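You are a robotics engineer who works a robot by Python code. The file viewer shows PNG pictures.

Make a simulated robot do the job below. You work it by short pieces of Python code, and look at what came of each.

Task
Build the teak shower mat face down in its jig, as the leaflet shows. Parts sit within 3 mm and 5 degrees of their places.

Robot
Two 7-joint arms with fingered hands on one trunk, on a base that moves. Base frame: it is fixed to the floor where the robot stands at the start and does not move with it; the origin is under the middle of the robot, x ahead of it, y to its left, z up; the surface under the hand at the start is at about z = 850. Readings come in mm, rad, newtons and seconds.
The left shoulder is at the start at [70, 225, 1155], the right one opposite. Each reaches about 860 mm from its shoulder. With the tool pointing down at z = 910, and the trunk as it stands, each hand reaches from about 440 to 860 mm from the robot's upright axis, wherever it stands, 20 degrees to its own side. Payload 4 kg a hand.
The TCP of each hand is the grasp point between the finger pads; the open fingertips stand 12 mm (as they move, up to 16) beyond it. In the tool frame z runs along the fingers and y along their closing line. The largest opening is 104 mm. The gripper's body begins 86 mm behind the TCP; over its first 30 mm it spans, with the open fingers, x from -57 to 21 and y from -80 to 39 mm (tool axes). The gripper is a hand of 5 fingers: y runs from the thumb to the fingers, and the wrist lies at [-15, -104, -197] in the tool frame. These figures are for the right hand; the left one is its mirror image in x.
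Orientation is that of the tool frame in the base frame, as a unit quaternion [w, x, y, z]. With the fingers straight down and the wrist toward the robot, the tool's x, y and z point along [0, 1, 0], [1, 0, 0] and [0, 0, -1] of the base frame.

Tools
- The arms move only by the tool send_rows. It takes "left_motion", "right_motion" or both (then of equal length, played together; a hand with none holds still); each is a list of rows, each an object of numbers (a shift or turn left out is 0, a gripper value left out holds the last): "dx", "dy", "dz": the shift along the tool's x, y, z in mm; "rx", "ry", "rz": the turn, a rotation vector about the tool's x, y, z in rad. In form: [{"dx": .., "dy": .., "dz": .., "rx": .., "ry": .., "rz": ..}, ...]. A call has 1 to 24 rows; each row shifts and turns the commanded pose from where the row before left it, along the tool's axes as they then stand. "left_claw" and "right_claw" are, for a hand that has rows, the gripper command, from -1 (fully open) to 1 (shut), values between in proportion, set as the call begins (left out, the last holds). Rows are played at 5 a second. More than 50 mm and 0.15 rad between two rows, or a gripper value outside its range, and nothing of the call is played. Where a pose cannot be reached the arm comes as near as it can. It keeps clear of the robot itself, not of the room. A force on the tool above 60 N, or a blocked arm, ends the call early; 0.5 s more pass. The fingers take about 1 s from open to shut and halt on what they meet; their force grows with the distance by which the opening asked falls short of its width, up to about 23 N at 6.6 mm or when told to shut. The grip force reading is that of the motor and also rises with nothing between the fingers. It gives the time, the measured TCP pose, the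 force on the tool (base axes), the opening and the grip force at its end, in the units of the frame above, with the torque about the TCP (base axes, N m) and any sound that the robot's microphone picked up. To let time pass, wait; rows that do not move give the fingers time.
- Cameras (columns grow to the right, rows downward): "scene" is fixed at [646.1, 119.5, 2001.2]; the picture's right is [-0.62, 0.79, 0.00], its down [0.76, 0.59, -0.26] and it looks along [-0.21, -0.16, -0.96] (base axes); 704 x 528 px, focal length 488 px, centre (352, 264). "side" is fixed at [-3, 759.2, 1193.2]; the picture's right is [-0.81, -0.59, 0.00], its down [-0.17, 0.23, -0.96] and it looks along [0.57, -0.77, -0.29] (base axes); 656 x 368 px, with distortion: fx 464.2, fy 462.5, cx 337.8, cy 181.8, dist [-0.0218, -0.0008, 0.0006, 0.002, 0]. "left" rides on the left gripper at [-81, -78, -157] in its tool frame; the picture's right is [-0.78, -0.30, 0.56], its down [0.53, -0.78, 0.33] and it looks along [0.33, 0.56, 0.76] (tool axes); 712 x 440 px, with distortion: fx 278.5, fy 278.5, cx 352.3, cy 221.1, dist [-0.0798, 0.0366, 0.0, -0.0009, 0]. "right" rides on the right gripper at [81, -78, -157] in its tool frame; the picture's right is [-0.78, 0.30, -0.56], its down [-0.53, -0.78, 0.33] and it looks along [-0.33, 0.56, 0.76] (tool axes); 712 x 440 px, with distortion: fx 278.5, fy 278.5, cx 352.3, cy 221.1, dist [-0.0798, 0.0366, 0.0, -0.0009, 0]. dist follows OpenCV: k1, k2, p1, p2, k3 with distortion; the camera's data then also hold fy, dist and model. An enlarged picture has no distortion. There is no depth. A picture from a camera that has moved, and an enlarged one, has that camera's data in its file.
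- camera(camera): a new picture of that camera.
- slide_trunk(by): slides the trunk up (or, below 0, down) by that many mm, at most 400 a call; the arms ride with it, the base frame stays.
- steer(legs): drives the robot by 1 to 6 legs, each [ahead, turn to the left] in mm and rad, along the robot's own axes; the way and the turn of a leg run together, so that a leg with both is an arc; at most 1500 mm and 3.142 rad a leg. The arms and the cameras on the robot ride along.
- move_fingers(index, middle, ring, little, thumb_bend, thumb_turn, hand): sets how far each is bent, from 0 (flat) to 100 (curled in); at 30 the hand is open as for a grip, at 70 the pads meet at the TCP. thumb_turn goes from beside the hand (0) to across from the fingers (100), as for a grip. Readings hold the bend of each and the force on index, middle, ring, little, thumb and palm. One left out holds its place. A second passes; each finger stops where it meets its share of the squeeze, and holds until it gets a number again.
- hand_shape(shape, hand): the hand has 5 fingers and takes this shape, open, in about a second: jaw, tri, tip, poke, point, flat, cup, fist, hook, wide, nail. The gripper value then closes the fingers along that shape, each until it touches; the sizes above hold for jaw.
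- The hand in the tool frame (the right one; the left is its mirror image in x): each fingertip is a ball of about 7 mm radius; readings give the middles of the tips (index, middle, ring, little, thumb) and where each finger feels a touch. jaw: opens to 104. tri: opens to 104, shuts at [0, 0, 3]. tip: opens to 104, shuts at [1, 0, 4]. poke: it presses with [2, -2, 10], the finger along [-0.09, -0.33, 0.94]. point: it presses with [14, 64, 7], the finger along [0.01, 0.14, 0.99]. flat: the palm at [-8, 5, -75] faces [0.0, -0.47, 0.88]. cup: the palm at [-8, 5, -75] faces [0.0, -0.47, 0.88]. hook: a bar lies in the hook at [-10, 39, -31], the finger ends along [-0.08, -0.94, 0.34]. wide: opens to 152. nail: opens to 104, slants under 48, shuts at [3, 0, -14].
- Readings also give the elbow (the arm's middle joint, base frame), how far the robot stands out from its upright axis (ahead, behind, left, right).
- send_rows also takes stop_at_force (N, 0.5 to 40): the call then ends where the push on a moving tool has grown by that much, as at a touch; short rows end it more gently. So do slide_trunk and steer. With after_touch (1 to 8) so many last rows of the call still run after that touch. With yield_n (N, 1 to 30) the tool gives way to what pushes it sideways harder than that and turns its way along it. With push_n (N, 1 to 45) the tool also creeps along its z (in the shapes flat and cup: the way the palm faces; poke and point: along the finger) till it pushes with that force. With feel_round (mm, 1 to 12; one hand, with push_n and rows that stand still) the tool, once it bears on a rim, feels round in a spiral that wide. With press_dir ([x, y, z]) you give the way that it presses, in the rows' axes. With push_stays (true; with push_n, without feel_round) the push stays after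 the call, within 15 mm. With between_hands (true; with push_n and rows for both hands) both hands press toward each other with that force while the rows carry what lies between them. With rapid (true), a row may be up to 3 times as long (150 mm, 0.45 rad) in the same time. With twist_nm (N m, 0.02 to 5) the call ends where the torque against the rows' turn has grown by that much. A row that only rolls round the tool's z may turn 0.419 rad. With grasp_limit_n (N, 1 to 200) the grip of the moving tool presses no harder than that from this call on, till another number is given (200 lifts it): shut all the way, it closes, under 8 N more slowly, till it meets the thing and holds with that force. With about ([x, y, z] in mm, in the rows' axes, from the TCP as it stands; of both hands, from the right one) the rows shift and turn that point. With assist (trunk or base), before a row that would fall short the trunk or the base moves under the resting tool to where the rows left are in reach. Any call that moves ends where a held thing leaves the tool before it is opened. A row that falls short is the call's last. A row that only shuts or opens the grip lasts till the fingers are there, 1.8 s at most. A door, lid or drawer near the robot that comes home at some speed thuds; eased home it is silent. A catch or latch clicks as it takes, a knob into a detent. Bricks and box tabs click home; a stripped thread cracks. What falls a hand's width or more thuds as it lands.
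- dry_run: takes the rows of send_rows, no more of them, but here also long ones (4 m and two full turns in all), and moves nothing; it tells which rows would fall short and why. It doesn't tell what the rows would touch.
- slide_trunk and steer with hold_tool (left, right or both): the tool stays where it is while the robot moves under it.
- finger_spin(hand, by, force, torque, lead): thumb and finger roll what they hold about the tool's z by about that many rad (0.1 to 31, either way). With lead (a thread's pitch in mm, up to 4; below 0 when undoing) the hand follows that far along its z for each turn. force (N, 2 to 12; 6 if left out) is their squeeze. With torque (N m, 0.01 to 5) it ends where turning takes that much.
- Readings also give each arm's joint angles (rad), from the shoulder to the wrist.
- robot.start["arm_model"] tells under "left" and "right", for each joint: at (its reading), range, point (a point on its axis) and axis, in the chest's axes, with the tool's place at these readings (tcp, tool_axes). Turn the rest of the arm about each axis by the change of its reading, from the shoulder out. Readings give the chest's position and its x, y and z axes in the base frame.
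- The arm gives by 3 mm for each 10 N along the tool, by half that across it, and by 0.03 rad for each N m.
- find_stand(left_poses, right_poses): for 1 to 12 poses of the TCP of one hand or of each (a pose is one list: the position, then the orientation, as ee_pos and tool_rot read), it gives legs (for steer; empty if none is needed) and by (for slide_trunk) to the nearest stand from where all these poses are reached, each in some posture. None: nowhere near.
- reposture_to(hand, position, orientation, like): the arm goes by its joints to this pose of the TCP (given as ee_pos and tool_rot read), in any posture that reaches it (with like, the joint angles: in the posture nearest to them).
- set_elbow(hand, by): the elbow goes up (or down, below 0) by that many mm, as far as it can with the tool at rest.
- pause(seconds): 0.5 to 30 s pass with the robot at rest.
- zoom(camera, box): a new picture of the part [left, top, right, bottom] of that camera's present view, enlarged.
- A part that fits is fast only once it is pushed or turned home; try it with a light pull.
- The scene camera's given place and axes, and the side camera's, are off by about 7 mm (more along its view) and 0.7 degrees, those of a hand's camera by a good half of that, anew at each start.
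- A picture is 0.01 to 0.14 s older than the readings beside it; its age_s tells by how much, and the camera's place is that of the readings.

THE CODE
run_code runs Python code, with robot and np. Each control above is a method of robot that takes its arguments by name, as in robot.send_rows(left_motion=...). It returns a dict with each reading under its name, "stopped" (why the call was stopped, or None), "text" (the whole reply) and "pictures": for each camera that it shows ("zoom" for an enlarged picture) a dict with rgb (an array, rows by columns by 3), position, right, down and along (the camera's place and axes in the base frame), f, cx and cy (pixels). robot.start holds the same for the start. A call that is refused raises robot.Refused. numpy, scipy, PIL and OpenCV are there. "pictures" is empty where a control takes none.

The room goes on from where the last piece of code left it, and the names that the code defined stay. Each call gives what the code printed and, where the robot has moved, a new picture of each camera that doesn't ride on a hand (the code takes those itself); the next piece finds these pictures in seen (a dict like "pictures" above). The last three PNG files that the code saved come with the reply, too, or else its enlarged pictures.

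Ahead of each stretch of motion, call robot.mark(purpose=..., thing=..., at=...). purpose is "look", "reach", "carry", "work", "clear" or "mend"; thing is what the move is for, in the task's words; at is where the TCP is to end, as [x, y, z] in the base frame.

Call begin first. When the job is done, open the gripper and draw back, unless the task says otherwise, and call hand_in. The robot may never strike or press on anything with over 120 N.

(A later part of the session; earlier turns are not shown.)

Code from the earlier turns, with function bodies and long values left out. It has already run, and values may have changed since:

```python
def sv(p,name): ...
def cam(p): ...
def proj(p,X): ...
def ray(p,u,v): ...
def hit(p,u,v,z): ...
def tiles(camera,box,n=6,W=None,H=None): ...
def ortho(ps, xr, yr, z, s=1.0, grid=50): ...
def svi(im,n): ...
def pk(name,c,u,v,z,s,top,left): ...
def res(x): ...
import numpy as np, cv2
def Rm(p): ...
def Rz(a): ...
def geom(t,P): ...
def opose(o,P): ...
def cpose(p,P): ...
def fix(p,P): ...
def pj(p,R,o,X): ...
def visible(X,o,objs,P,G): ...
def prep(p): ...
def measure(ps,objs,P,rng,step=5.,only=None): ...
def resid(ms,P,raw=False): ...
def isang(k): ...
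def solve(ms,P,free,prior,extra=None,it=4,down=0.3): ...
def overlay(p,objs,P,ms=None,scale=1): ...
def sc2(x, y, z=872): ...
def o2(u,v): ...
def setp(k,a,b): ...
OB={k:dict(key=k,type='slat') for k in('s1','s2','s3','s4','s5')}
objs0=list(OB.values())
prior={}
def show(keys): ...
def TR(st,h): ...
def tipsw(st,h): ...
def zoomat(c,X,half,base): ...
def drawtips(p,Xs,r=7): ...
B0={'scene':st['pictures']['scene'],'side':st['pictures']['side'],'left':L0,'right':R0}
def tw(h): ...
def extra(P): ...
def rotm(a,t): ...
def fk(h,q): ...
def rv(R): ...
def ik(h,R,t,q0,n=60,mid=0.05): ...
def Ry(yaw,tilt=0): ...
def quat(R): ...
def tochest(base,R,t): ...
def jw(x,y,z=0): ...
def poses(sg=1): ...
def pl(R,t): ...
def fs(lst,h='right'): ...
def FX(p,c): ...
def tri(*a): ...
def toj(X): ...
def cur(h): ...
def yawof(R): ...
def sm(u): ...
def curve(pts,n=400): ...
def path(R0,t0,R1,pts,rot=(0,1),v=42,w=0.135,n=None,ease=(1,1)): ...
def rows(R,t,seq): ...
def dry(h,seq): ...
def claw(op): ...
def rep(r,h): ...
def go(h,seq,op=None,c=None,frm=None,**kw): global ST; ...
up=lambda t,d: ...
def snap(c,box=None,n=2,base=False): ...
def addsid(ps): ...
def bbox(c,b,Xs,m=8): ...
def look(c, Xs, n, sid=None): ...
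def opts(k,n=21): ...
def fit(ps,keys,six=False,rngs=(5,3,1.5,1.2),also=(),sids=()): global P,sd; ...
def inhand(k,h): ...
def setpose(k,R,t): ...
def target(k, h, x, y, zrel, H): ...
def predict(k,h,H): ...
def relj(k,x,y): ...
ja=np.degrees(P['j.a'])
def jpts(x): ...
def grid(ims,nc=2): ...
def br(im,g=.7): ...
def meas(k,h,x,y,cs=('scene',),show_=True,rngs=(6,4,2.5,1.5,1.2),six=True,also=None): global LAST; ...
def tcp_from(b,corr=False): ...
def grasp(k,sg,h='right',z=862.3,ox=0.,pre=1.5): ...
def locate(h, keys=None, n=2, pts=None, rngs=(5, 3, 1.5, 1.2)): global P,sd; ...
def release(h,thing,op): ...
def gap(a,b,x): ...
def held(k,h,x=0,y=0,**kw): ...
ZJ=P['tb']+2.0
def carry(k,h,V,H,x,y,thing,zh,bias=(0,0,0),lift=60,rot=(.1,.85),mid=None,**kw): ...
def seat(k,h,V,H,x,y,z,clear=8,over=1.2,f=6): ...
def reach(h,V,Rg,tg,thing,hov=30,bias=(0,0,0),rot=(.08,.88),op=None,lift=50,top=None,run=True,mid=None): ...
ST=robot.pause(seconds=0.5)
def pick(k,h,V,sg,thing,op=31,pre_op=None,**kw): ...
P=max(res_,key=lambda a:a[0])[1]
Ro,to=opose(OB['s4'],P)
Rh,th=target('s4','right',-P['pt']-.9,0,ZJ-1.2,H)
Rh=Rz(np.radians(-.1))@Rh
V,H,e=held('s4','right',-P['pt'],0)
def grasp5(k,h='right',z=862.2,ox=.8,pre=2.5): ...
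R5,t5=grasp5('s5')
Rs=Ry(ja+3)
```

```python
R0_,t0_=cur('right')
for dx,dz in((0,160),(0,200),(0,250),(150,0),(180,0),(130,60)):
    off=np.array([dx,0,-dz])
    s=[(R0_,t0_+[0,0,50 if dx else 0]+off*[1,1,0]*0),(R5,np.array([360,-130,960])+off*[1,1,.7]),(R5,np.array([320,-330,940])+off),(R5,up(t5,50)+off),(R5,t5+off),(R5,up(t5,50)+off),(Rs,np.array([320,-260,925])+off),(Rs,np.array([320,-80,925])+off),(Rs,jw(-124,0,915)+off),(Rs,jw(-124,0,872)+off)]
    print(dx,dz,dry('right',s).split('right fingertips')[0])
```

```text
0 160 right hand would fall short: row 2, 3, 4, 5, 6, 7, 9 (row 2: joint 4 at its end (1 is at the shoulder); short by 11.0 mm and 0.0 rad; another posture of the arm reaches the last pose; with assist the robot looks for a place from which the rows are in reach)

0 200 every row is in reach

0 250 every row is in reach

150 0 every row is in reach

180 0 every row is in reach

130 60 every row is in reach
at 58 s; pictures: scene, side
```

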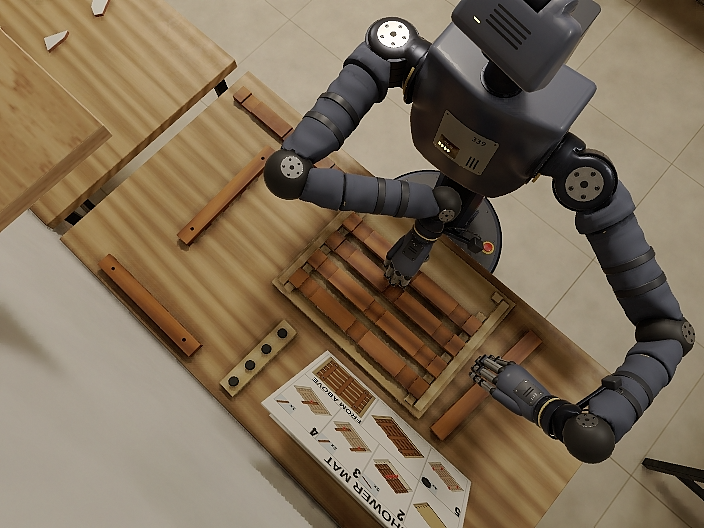

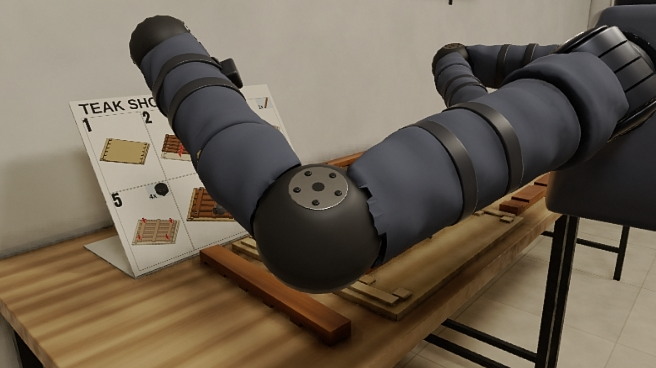

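```python
V2=(V[0],V[1]+[-1.5,0,1.])
robot.mark(purpose='clear',thing='fourth slat',at=[float(v) for v in up(V2[1],210)])
go('right',[V2,V2],frm=V,op=42)
ST=robot.slide_trunk(by=210); rep(ST,'right'); print(ST['chest position'])
P['s4.ry']=0.; P['s4.z']=ZJ-.7
V,H,e=held('s4','right',-P['pt'],0)
```

```text
right t=58.5 stop: None pos [338.5  58.8 879.1] yaw -1.76 z-axis [-0.016  0.043 -0.999] F [-2.5, 0.3, 4.7] M [-0.15, -0.14, -0.06] open 40.4 ff [0.1, 0.7, 4.4, 0.0, 0.1, 0.0] {}
right t=61.6 stop: None pos [ 339.4   57.4 1085.4] yaw -1.75 z-axis [-0.023  0.044 -0.999] F [-0.1, -0.5, -0.9] M [-0.02, 0.0, 0.01] open 40.8 ff [0.0, 0.1, 0.0, 0.1, 0.1, 0.0] {}
[1.6, 0.1, 1361.3]
n 2814 med 0.43 p80 1.08
s4.x=336.54(0.20), s4.y=60.65(0.23), s4.a=85.42(0.05), s4.z=11.65(0.35), s4.rx=-1.24(0.64), s4.ry=0.57(0.17), right_53.0=-1.51(0.72), right_53.1=2.32(0.58), right_53.2=-1.00(0.33), right_53.3=0.18(0.07), right_53.4=0.02(0.09), right_53.5=-0.01(0.05)
s4 ends/centre in jig: [[-0.24, -201.39, 3.38], [-0.49, -1.21, 1.38], [-0.73, 198.98, -0.62]] roll -1.24
V [ 335.8   59.8 1086.2] -1.65 in hand [[0.997, 0.049, 0.053], [0.051, -0.998, -0.043], [0.051, 0.046, -0.998]] [ -8.7   5.7 225.8]
at 62 s; pictures: scene, side, a.png
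```

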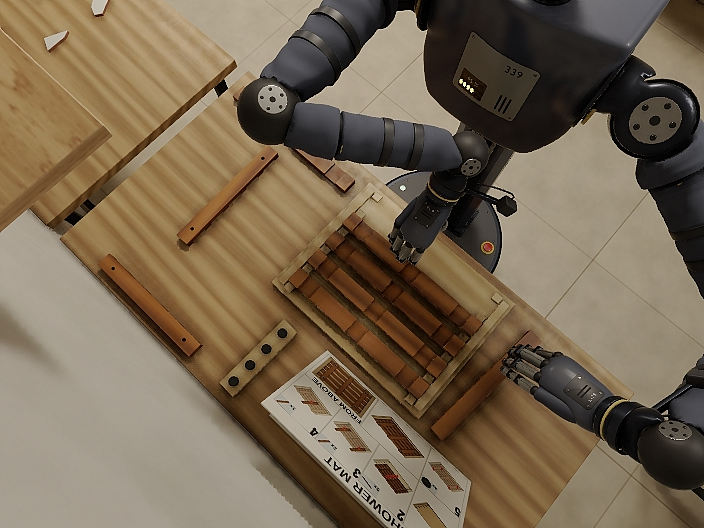

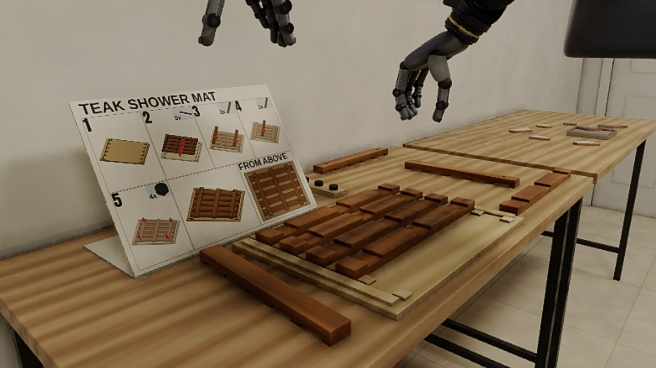

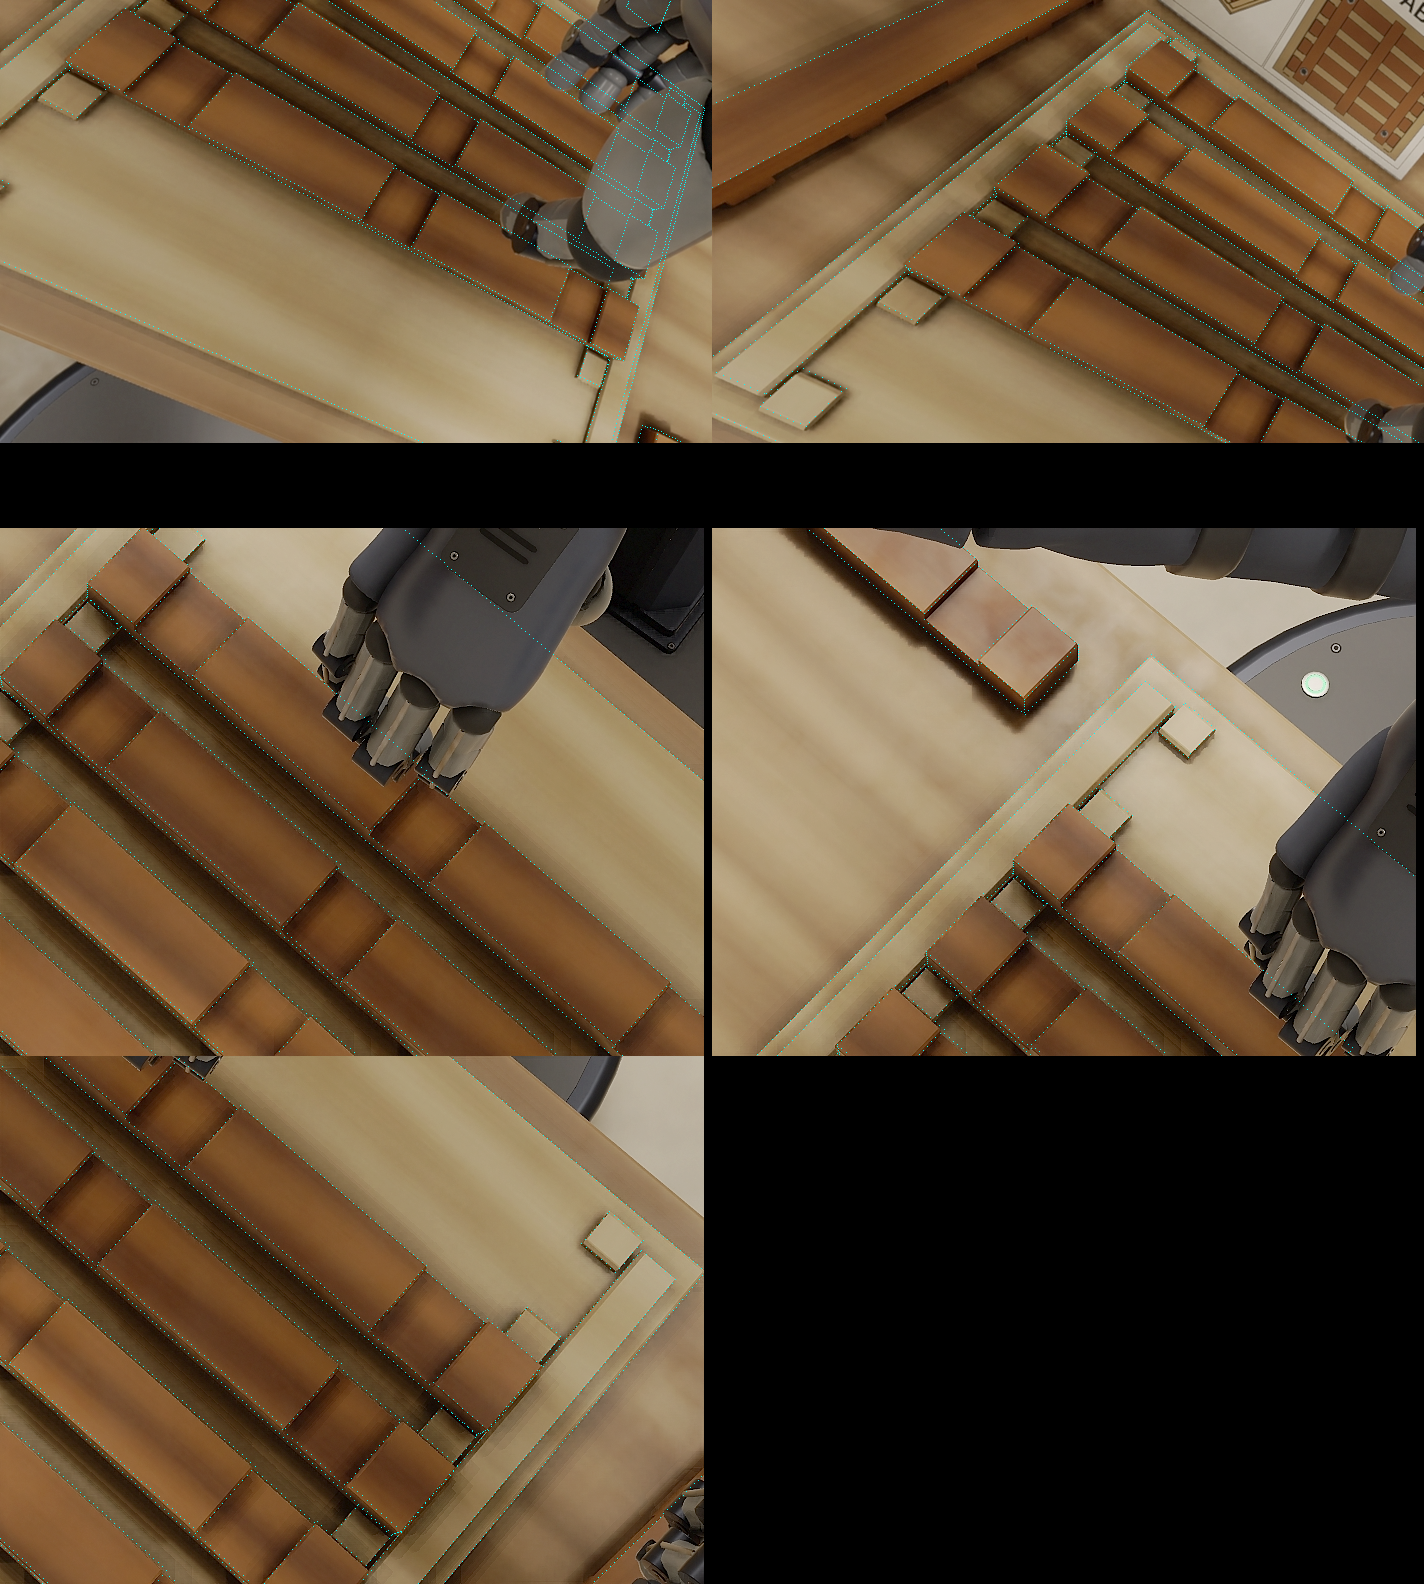

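```python
def jall(): return np.array([jw(x,y,P['z0']+20) for x in np.linspace(-175,175,6) for y in np.linspace(-228,228,8)])
bs_,qs=look('side',jall(),5); bc_,qc=look('scene',jall(),5)
SL=['s1','s2','s3','s4']
for k in SL: prior[k+'.rx']=(0,.003)
for rng in(2.5,1.5,1.2):
    fr=[k+s for k in SL for s in('.x','.y','.a','.z','.rx','.ry')]+['j.x','j.y','j.a']
    ms=measure(qs+qc,list(OB.values()),P,rng,only=SL+['j']); P,sd=solve(ms,P,fr,prior,it=2)
r=resid(ms,P,True); print(np.median(np.abs(r)),np.percentile(np.abs(r),80)); show(['j.x','j.y','j.a'])
for k,i in zip(SL,(2,1,0,-1)): relj(k,i*P['pt'],0)
p1=zoomat('side',jw(0,-190,870),55,B0['side']); p2=zoomat('side',jw(30,190,870),80,B0['side'])
svi(br(np.vstack([cv2.resize(p['rgb'],None,fx=2,fy=2,interpolation=cv2.INTER_CUBIC) for p in(p1,p2)])),'a.png')
```

```text
0.11934610586854137 0.4078850750591474
j.x=399.12(0.10), j.y=56.77(0.08), j.a=-4.64(0.03)
s1 ends/centre in jig: [[0.32, 199.77, 1.6], [0.25, -0.43, 1.66], [0.18, -200.62, 1.72]] roll 0.10
s2 ends/centre in jig: [[0.29, 200.07, 1.74], [0.25, -0.13, 1.77], [0.2, -200.32, 1.81]] roll 0.15
s3 ends/centre in jig: [[0.14, -200.64, 1.84], [0.22, -0.45, 1.85], [0.3, 199.75, 1.87]] roll -0.17
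s4 ends/centre in jig: [[0.11, -200.79, 6.1], [-0.06, -0.6, 3.98], [-0.24, 199.58, 1.85]] roll -0.14
at 62 s; pictures: a.png
```

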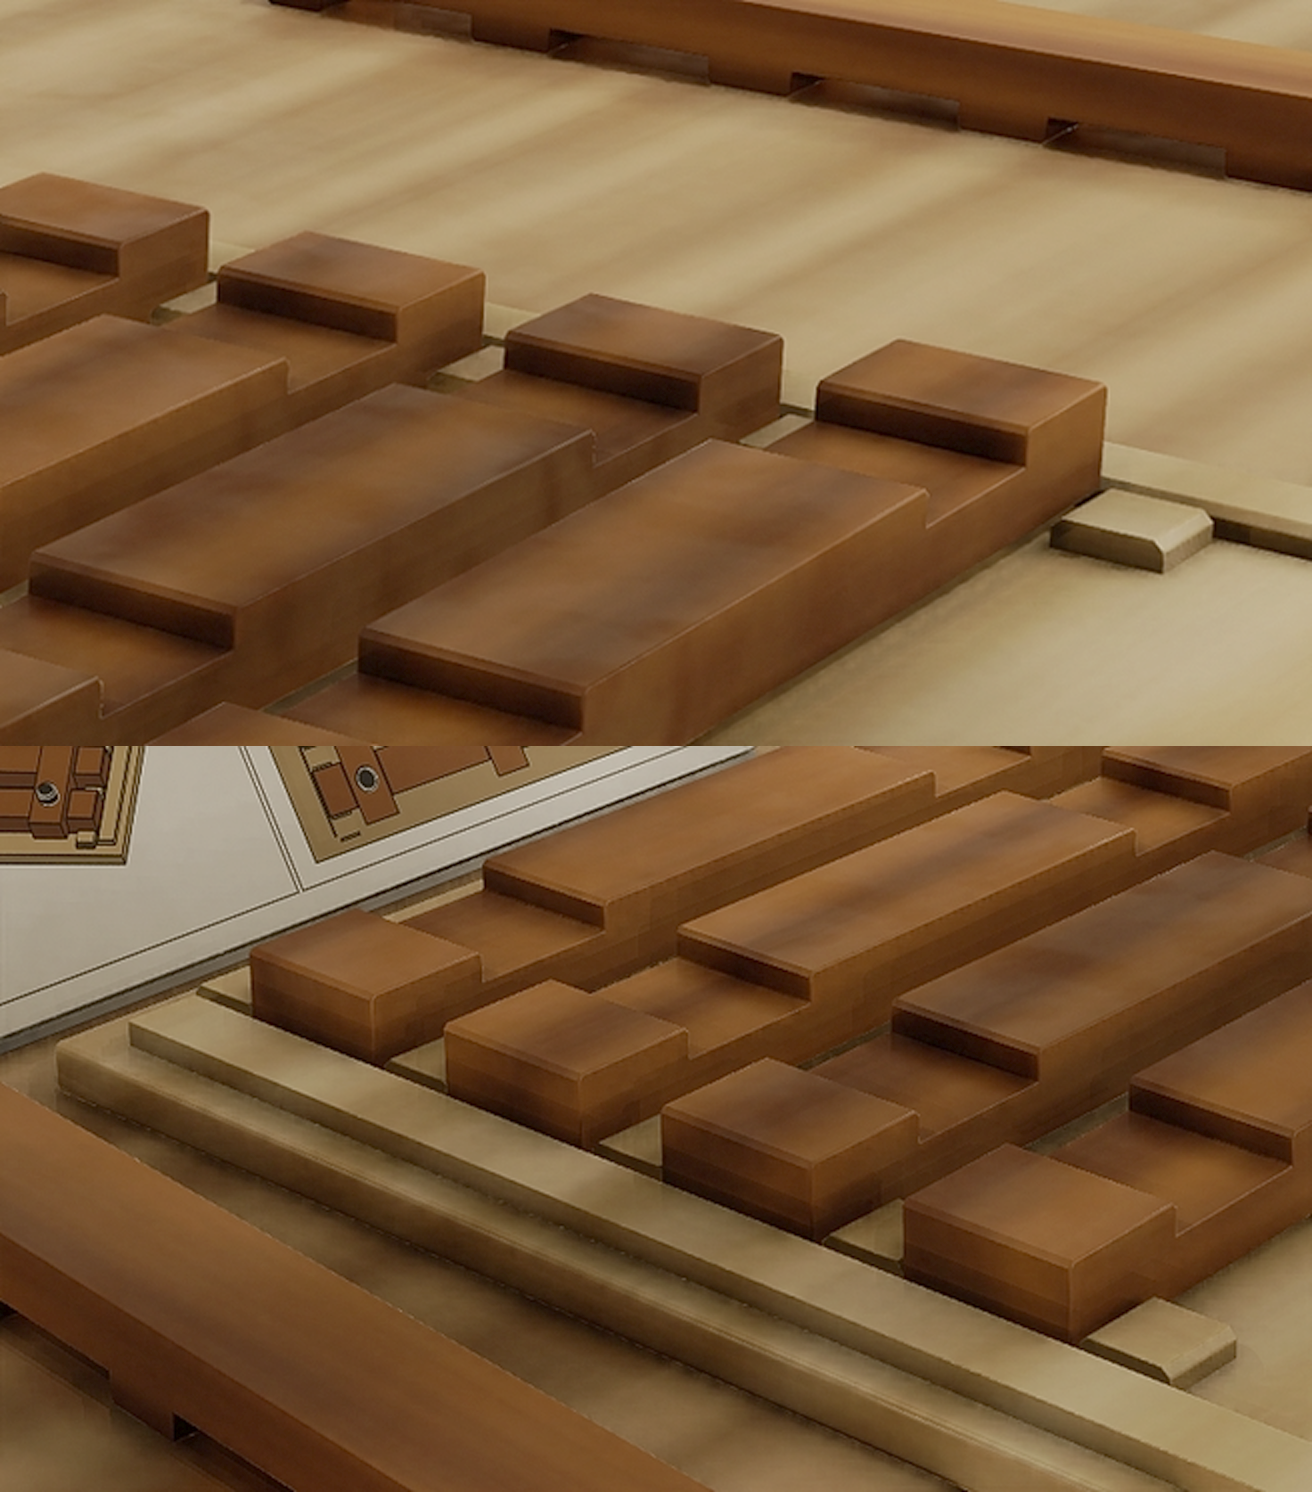

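```python
ZJ=P['tb']+1.8
Rp=Ry(ja+2); tp=jw(-P['pt'],-182,0)-Rp@np.array([6,28,0.]); tp[2]=P['z0']+ZJ+P['sH']+13
seq=path(*V,Rp,[[350,0,1000],up(tp,70)+[10,10,0],up(tp,12)],v=44)
d=dry('right',seq); print(len(seq),tp,d[:200])
if d.startswith('every'):
    robot.mark(purpose='mend',thing='fourth slat',at=[float(v) for v in tp])
    go('right',seq,frm=V)
    V,b,q=locate('right',pts=np.r_[opts('s4'),opts('s3')]); svi(br(overlay(b,objs0,P,scale=2)),'b.png')
    tips=np.array(ST['right_fingertips'])@V[0].T+V[1]; print([toj(t).round(1) for t in tips])
```

```text
8 [ 294.17356241 -124.29544007  892.86246365] every row is in reach
right fingertips at the last pose, as now bent (base frame): [[322.0, -120.0, 902.0], [321.0, -137.0, 902.0], [322.0, -154.0, 906.0], [322.0, -168.0, 918.0], [265.0, -123.0, 903.
right t=63.6 stop: None pos [ 298.2 -125.9  905.4] yaw -2.43 z-axis [-0.006  0.    -1.   ] F [0.0, 0.8, 0.5] M [-0.02, 0.04, 0.0] open 40.8 ff [0.1, 0.0, 0.0, 0.0, 0.0, 0.0] {}
n 1564 med 0.17 p80 0.44
right_57.0=-0.57(0.28), right_57.1=0.20(0.29), right_57.2=-0.29(0.29), right_57.3=-0.05(0.06), right_57.4=-0.01(0.05), right_57.5=-0.10(0.04)
vision tcp [ 295.8 -123.6  905.5] -2.34 read [ 298.2 -125.9  905.4]
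[array([ -60.9, -181.7,  901.9]), array([ -60.2, -197.9,  901.8]), array([ -59.3, -214.8,  904.7]), array([ -56.8, -228.4,  917.4]), array([-117.2, -189.1,  902.6])]
at 64 s; pictures: scene, side, b.png
```

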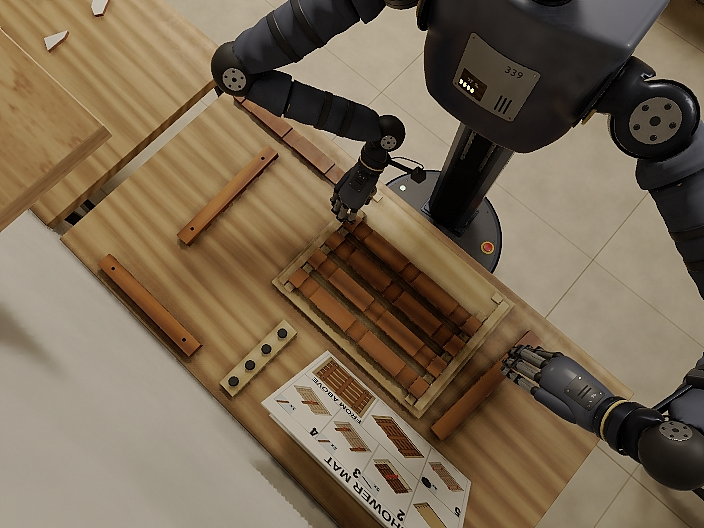

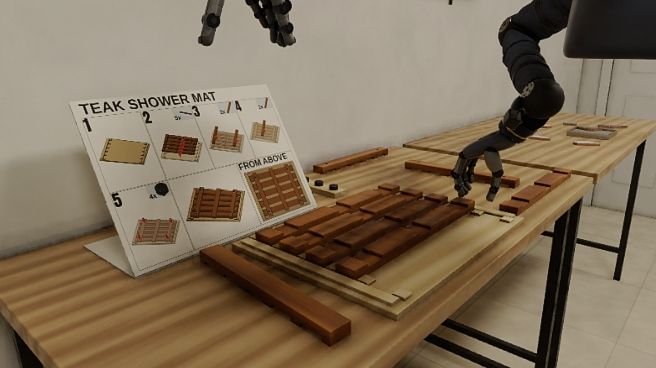

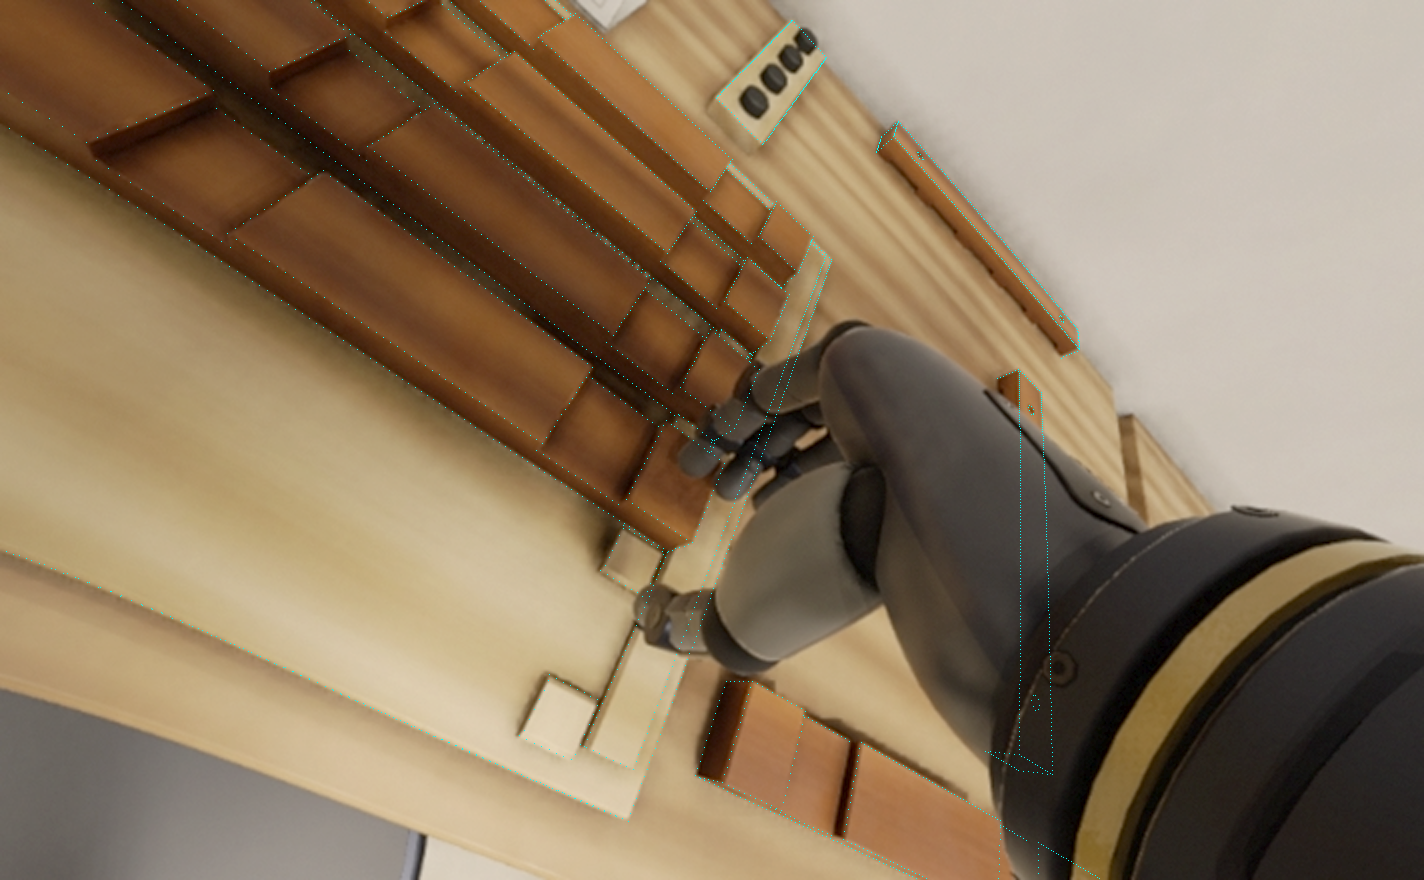

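```python
def check(keys,xs,ys=None,side=True,extra_keys=(),n=5):
    global P,sd
    pts=np.concatenate([opts(k) for k in keys]); ps=look('scene',pts,5)[1]+(look('side',pts,n)[1] if side else [])
    for k in keys:
        for s in('.z','.rx','.ry'): P.setdefault(k+s,0.)
    for rng in(4,2.5,1.5,1.2):
        fr=[k+s for k in keys for s in('.x','.y','.a','.z','.rx','.ry')]
        ms=measure(ps,list(OB.values()),P,rng,only=list(keys)); P,sd=solve(ms,P,fr,prior,it=2)
    r=resid(ms,P,True); print('n',len(r),np.median(np.abs(r)).round(2),np.percentile(np.abs(r),80).round(2))
    es=[relj(k,xs[i],ys[i] if ys else 0) for i,k in enumerate(keys)]; return ps,es
R,t=V; ejy=Rz(P['j.a'])[:,1]
seq=[(R,t+[-.7,0,-5]),(R,t+[-1,0,-8.5]),(R,t+[-1,0,-11.5]+ejy*.8),(R,t+[-1,0,-14.5]+ejy*1.5)]
go('right',seq,frm=V,stop_at_force=9); Vp=seq[-1]
P['s4.z']-=1; P['s4.ry']/=2
ps,es=check(['s4'],[-P['pt']])
```

```text
right t=64.9 stop: None pos [ 296.9 -125.6  894.6] yaw -2.59 z-axis [ 0.003  0.003 -1.   ] F [-1.2, -2.7, 8.0] M [0.04, -0.23, -0.03] open 41.0 ff [7.3, 0.6, 0.0, 0.0, 0.0, 0.1] {}
n 768 0.13 0.37
s4 ends/centre in jig: [[0.19, -199.93, 1.69], [0.05, 0.26, 1.76], [-0.09, 200.46, 1.82]] roll -0.08
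at 65 s; pictures: scene, side, 452_zoom.png, 454_zoom.png, 455_zoom.png
```

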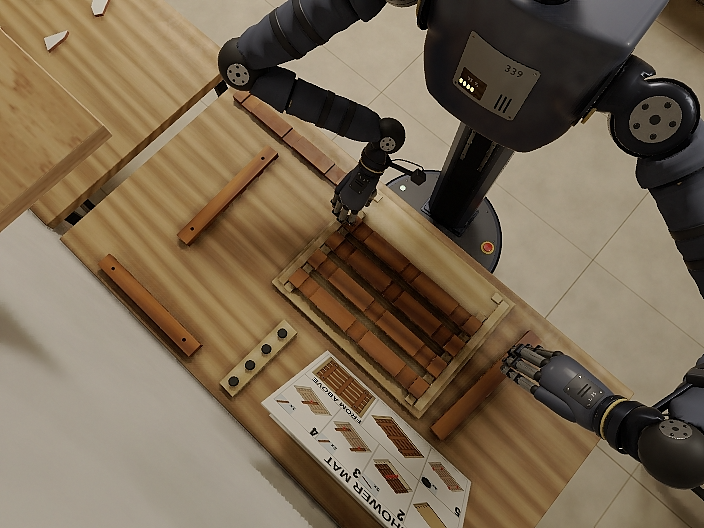

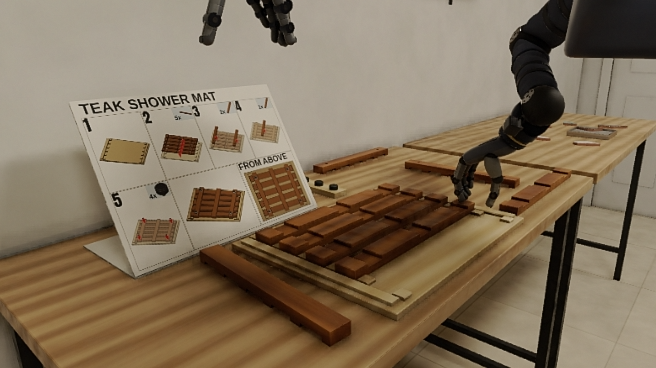

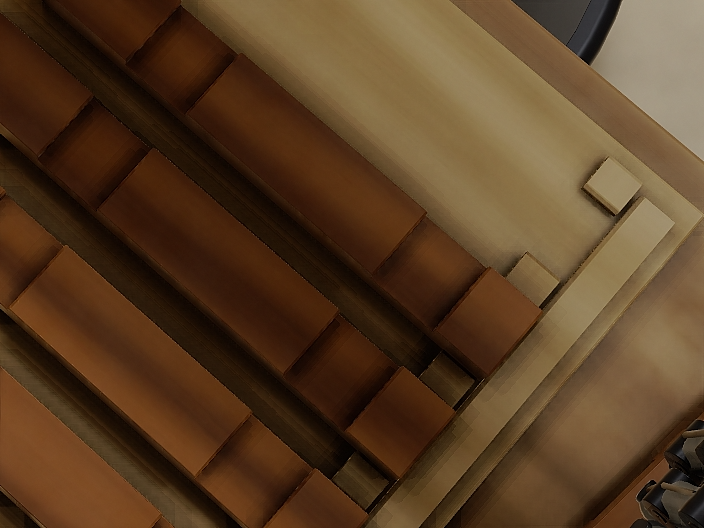

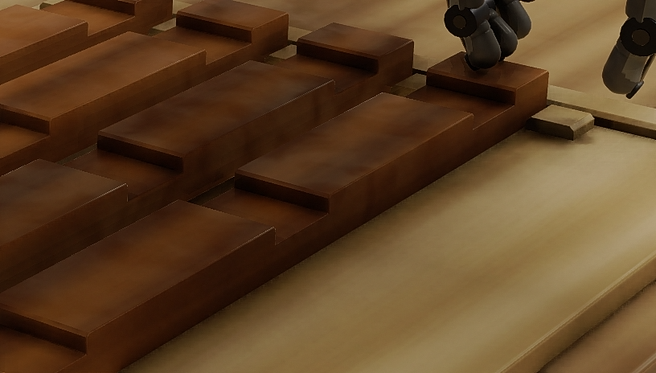

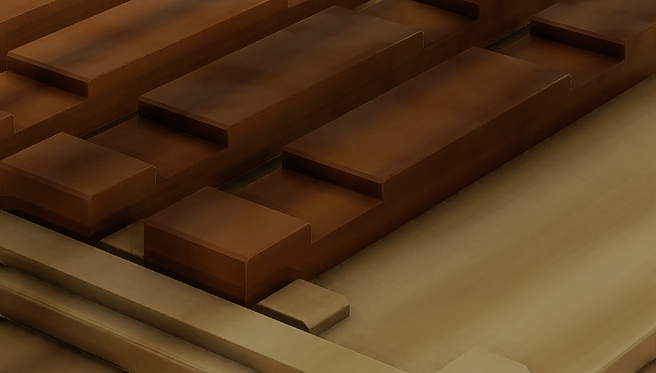

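```python
def grasp(k,sg,h='right',z=862.3,ox=0.,pre=1.5,tilt=0.,oy=1.2):
    m=1 if h=='right' else -1
    R=Ry(np.degrees(P[k+'.a'])+90*sg+pre*m,tilt); t=np.array([P[k+'.x'],P[k+'.y'],z])+R[:,0]*ox*m+R[:,1]*oy; return R,t
G5=dict(z=861.6,ox=.8,pre=2.5,tilt=-2.5,oy=.5)
Rg,tg=grasp('s5',-1,**G5); print(Rg.round(3))
seq=path(*Vp,Rg,[up(Vp[1],40),[305,-200,940],[290,-330,935],up(tg,62),up(tg,31)],v=44); d=robot.dry_run(right_motion=rows(*Vp,seq))['text']; print(len(seq),d[:150])
if d.startswith('every'):
    robot.mark(purpose='reach',thing='fifth slat',at=[float(v) for v in tg])
    go('right',seq,frm=Vp,op=52); print(seq[-1][1])
    V,b,q=locate('right',pts=opts('s5')); svi(br(overlay(b,objs0,P,scale=2)),'b.png')
```

```text
[[ 0.035  0.998  0.044]
 [ 0.999 -0.035 -0.002]
 [ 0.     0.044 -0.999]]
10 every row is in reach
right fingertips at the last pose, as now bent (base frame): [[258.0, -386.0, 889.0], [258.0, -404.0, 889.0], [258.0, -421.0, 89
right t=67.4 stop: None pos [ 229.7 -391.2  891.5] yaw -2.27 z-axis [ 0.042 -0.001 -0.999] F [0.5, -0.3, -0.2] M [0.03, 0.0, 0.0] open 52.5 ff [0.1, 0.0, 0.0, 0.1, 0.0, 0.1] {}
[ 231.23297696 -388.83069071  892.62180969]
n 264 med 0.09 p80 0.27
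right_60.0=0.05(0.69), right_60.1=1.34(0.59), right_60.2=0.30(0.39), right_60.3=-0.05(0.13), right_60.4=-0.02(0.13), right_60.5=-0.11(0.07)
vision tcp [ 227.4 -389.7  891.3] -2.19 read [ 229.7 -391.2  891.5]
at 67 s; pictures: scene, side, b.png
```

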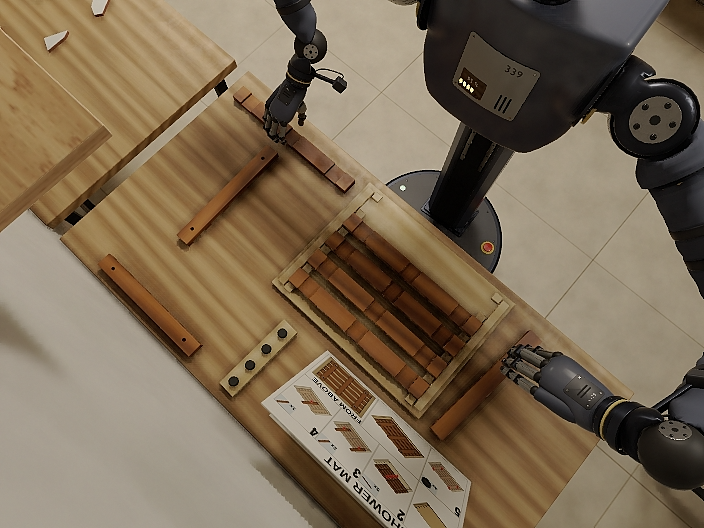

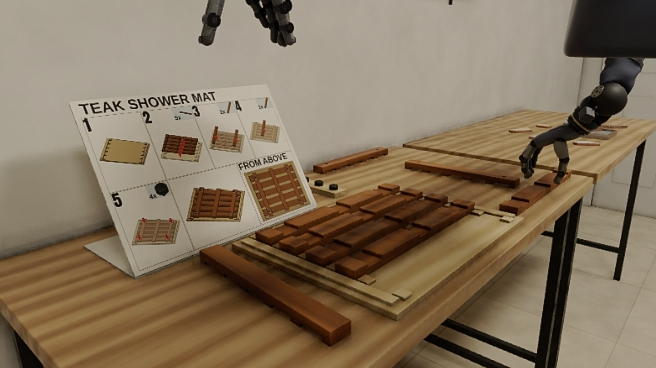

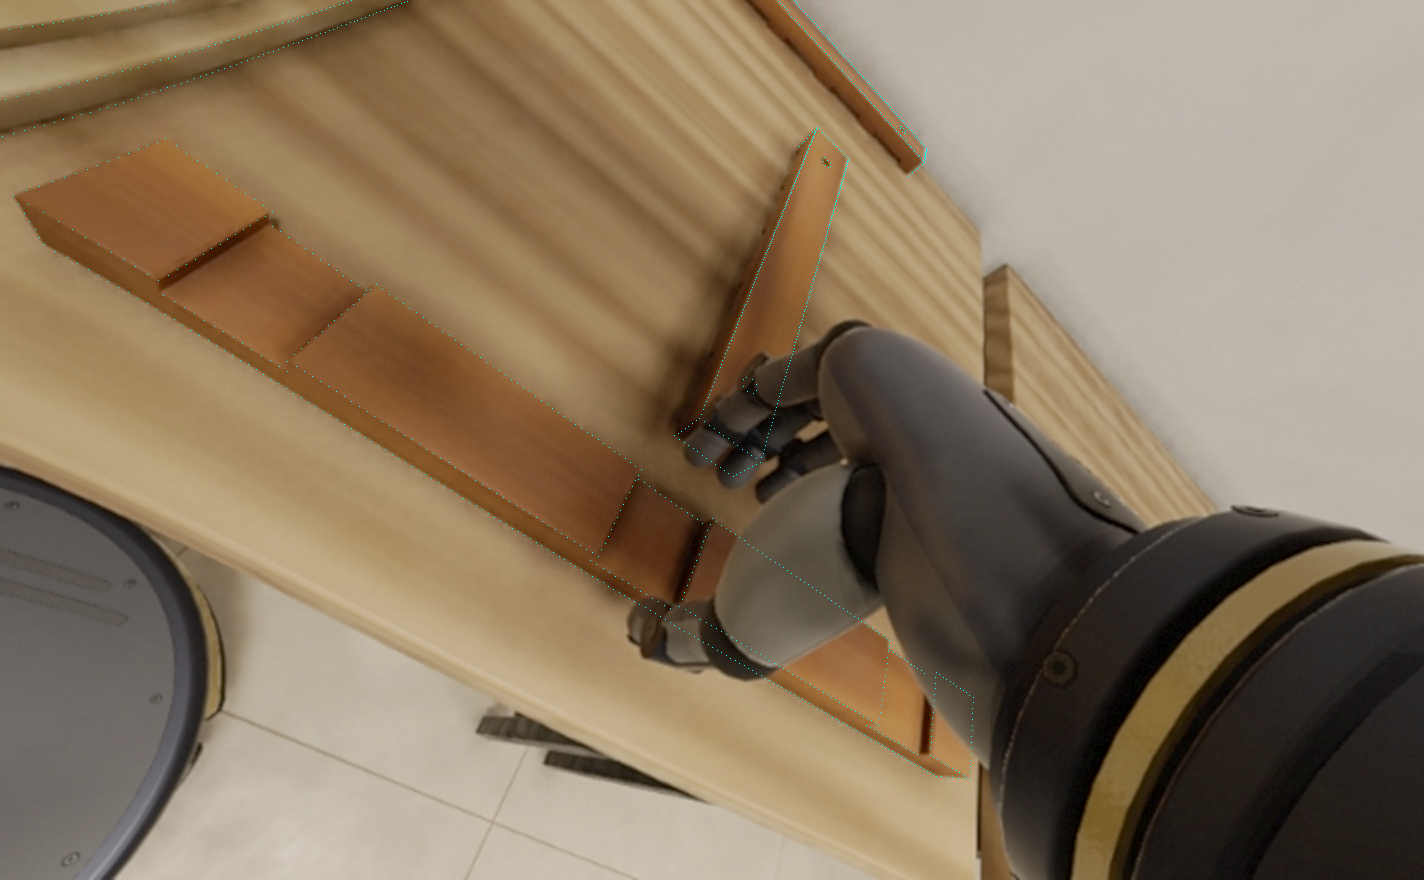

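```python
G5['z']=861.2
if pick('s5','right',V,-1,'fifth slat',op=30,**G5):
    V,H,e=held('s5','right',show_=True,cs=('scene','side'),rngs=(8,5,3,1.5,1.2))
    if ST['right_finger forces'][4]>7 and abs(H[1][0]+.8)<2.5 and H[1][2]<14.5:
        H=(H[0],H[1]+[0,-.3,1.])
        Rh,th=target('s5','right',-2*P['pt'],0,ZJ+16,H); th=th+[1,0,0]
        seq=path(*V,Rh,[up(V[1],55),[280,-340,928],[315,-220,930],[290,-30,930],up(th,42),th],v=38)
        d=robot.dry_run(right_motion=rows(*V,seq))['text']; print(len(seq),th,d[:200])
        if d.startswith('every'):
            robot.mark(purpose='carry',thing='fifth slat',at=[float(v) for v in up(th,-16)])
            go('right',seq,frm=V); predict('s5','right',H)
            V,H,e=held('s5','right',-2*P['pt'],0,cs=('scene','side'),rngs=(8,5,3,2,1.5,1.2))
```

```text
right t=68.6 stop: None pos [ 233.5 -388.9  862.4] yaw -2.36 z-axis [ 0.047  0.006 -0.999] F [0.7, 0.4, 2.2] M [0.0, 0.1, -0.02] open 52.1 ff [0.1, 0.1, 0.0, 0.1, 3.1, 0.0] {}
[ 231.23297696 -388.83069071  861.22180969]
right t=69.7 stop: None pos [ 235.  -390.3  862.5] yaw -2.36 z-axis [ 0.047  0.006 -0.999] F [-0.9, 0.2, 0.6] M [0.04, 0.1, 0.04] open 35.1 ff [11.8, 5.6, 3.0, 0.1, 21.1, 0.0] {}
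[[6.2, 26.5, 4.6], [-10.3, 24.8, 2.6], [-27.1, 25.2, -0.1], [-42.1, 23.7, -11.5], [0.1, -24.5, 2.9]] [[5.5, 21.0, 3.8], [-11.6, 20.7, 3.4], [-26.8, 20.3, 0.3], None, [-0.3, -19.2, 3.3]]
n 1235 med 0.12 p80 0.45
s5.x=233.88(0.14), s5.y=-389.71(0.25), s5.a=85.13(0.04), s5.z=0.16(0.15), s5.rx=-0.69(0.34), s5.ry=-0.06(0.06), right_61.0=-0.73(0.65), right_61.1=0.51(0.56), right_61.2=-0.12(0.51), right_61.3=-0.03(0.14), right_61.4=-0.05(0.14), right_61.5=-0.04(0.08)
s5 ends/centre in jig: [[-129.34, -658.59, -10.3], [-128.56, -458.4, -10.1], [-127.77, -258.2, -9.9]] roll -0.69
V [ 231.9 -389.2  863.2] -2.21 in hand [[0.999, 0.046, 0.004], [0.046, -0.998, 0.034], [0.006, -0.033, -0.999]] [-0.5  1.3 14.6]
at 70 s; pictures: scene, side, a.png
```

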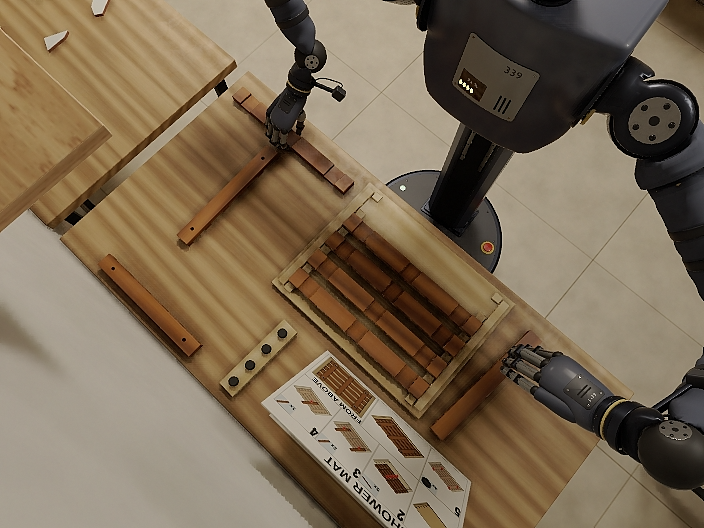

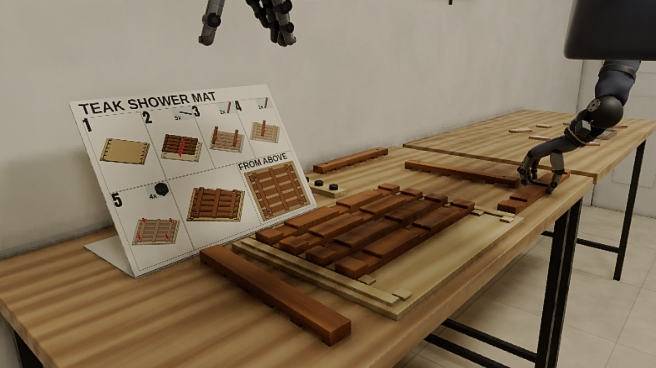

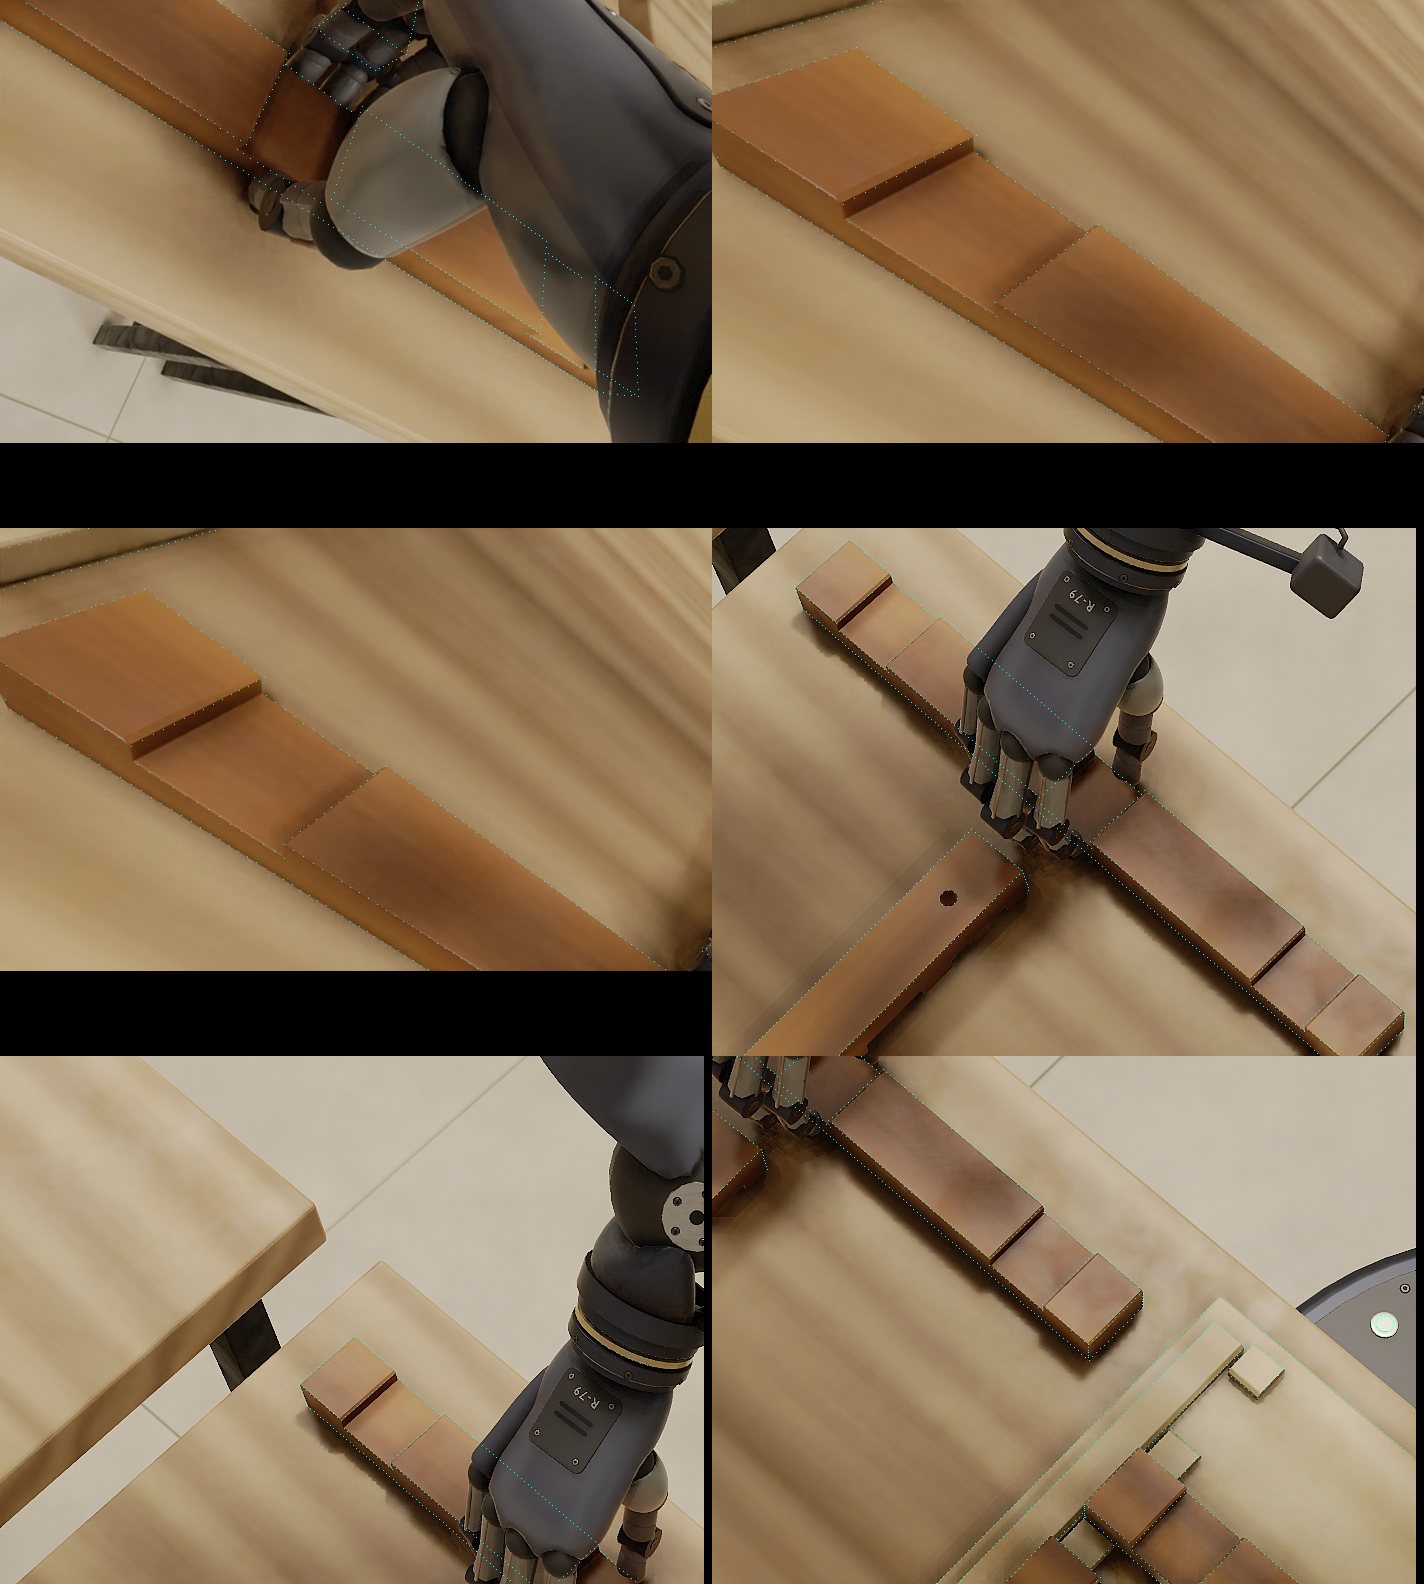

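```python
H=(H[0],H[1]+[0,-.8,1.])
Rh,th=target('s5','right',-2*P['pt'],0,ZJ+17,H); th=th+[1.5,0,0]
seq=path(*V,Rh,[up(V[1],55),[280,-340,928],[315,-220,930],[290,-30,930],up(th,42),th],v=40)
d=robot.dry_run(right_motion=rows(*V,seq))['text']; print(len(seq),th,d[:200])
if d.startswith('every'):
    robot.mark(purpose='carry',thing='fifth slat',at=[float(v) for v in up(th,-17)])
    go('right',seq,frm=V); predict('s5','right',H)
    V,H,e=held('s5','right',-2*P['pt'],0,cs=('scene','side'),rngs=(8,5,3,2,1.5,1.2))
```

```text
16 [275.64981987  67.287384   893.18529142] every row is in reach
right fingertips at the last pose, as now bent (base frame): [[305.0, 71.0, 889.0], [303.0, 54.0, 890.0], [302.0, 38.0, 893.0], [299.0, 23.0, 904.0], [255.0, 67.0, 888.0]]
right t=73.4 stop: None pos [278.1  67.4 891.8] yaw -1.95 z-axis [ 0.038  0.004 -0.999] F [0.8, -0.1, -1.9] M [0.01, -0.01, 0.03] open 34.0 ff [7.6, 3.2, 2.0, 0.0, 12.8, 0.0] {}
n 3105 med 0.17 p80 0.46
s5.x=278.18(0.11), s5.y=67.96(0.20), s5.a=85.03(0.03), s5.z=28.67(0.11), s5.rx=-1.06(0.28), s5.ry=0.44(0.05), right_64.0=-1.65(0.59), right_64.1=1.26(0.35), right_64.2=0.76(0.26), right_64.3=-0.07(0.07), right_64.4=-0.08(0.10), right_64.5=-0.09(0.05)
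s5 ends/centre in jig: [[1.74, -198.83, 19.93], [2.89, 1.36, 18.41], [4.05, 201.54, 16.88]] roll -1.06
V [276.7  68.7 892.4] -1.88 in hand [[0.998, 0.054, 0.012], [0.054, -0.998, 0.016], [0.013, -0.016, -1.0]] [-0.8  1.  15.1]
at 73 s; pictures: scene, side, a.png
```

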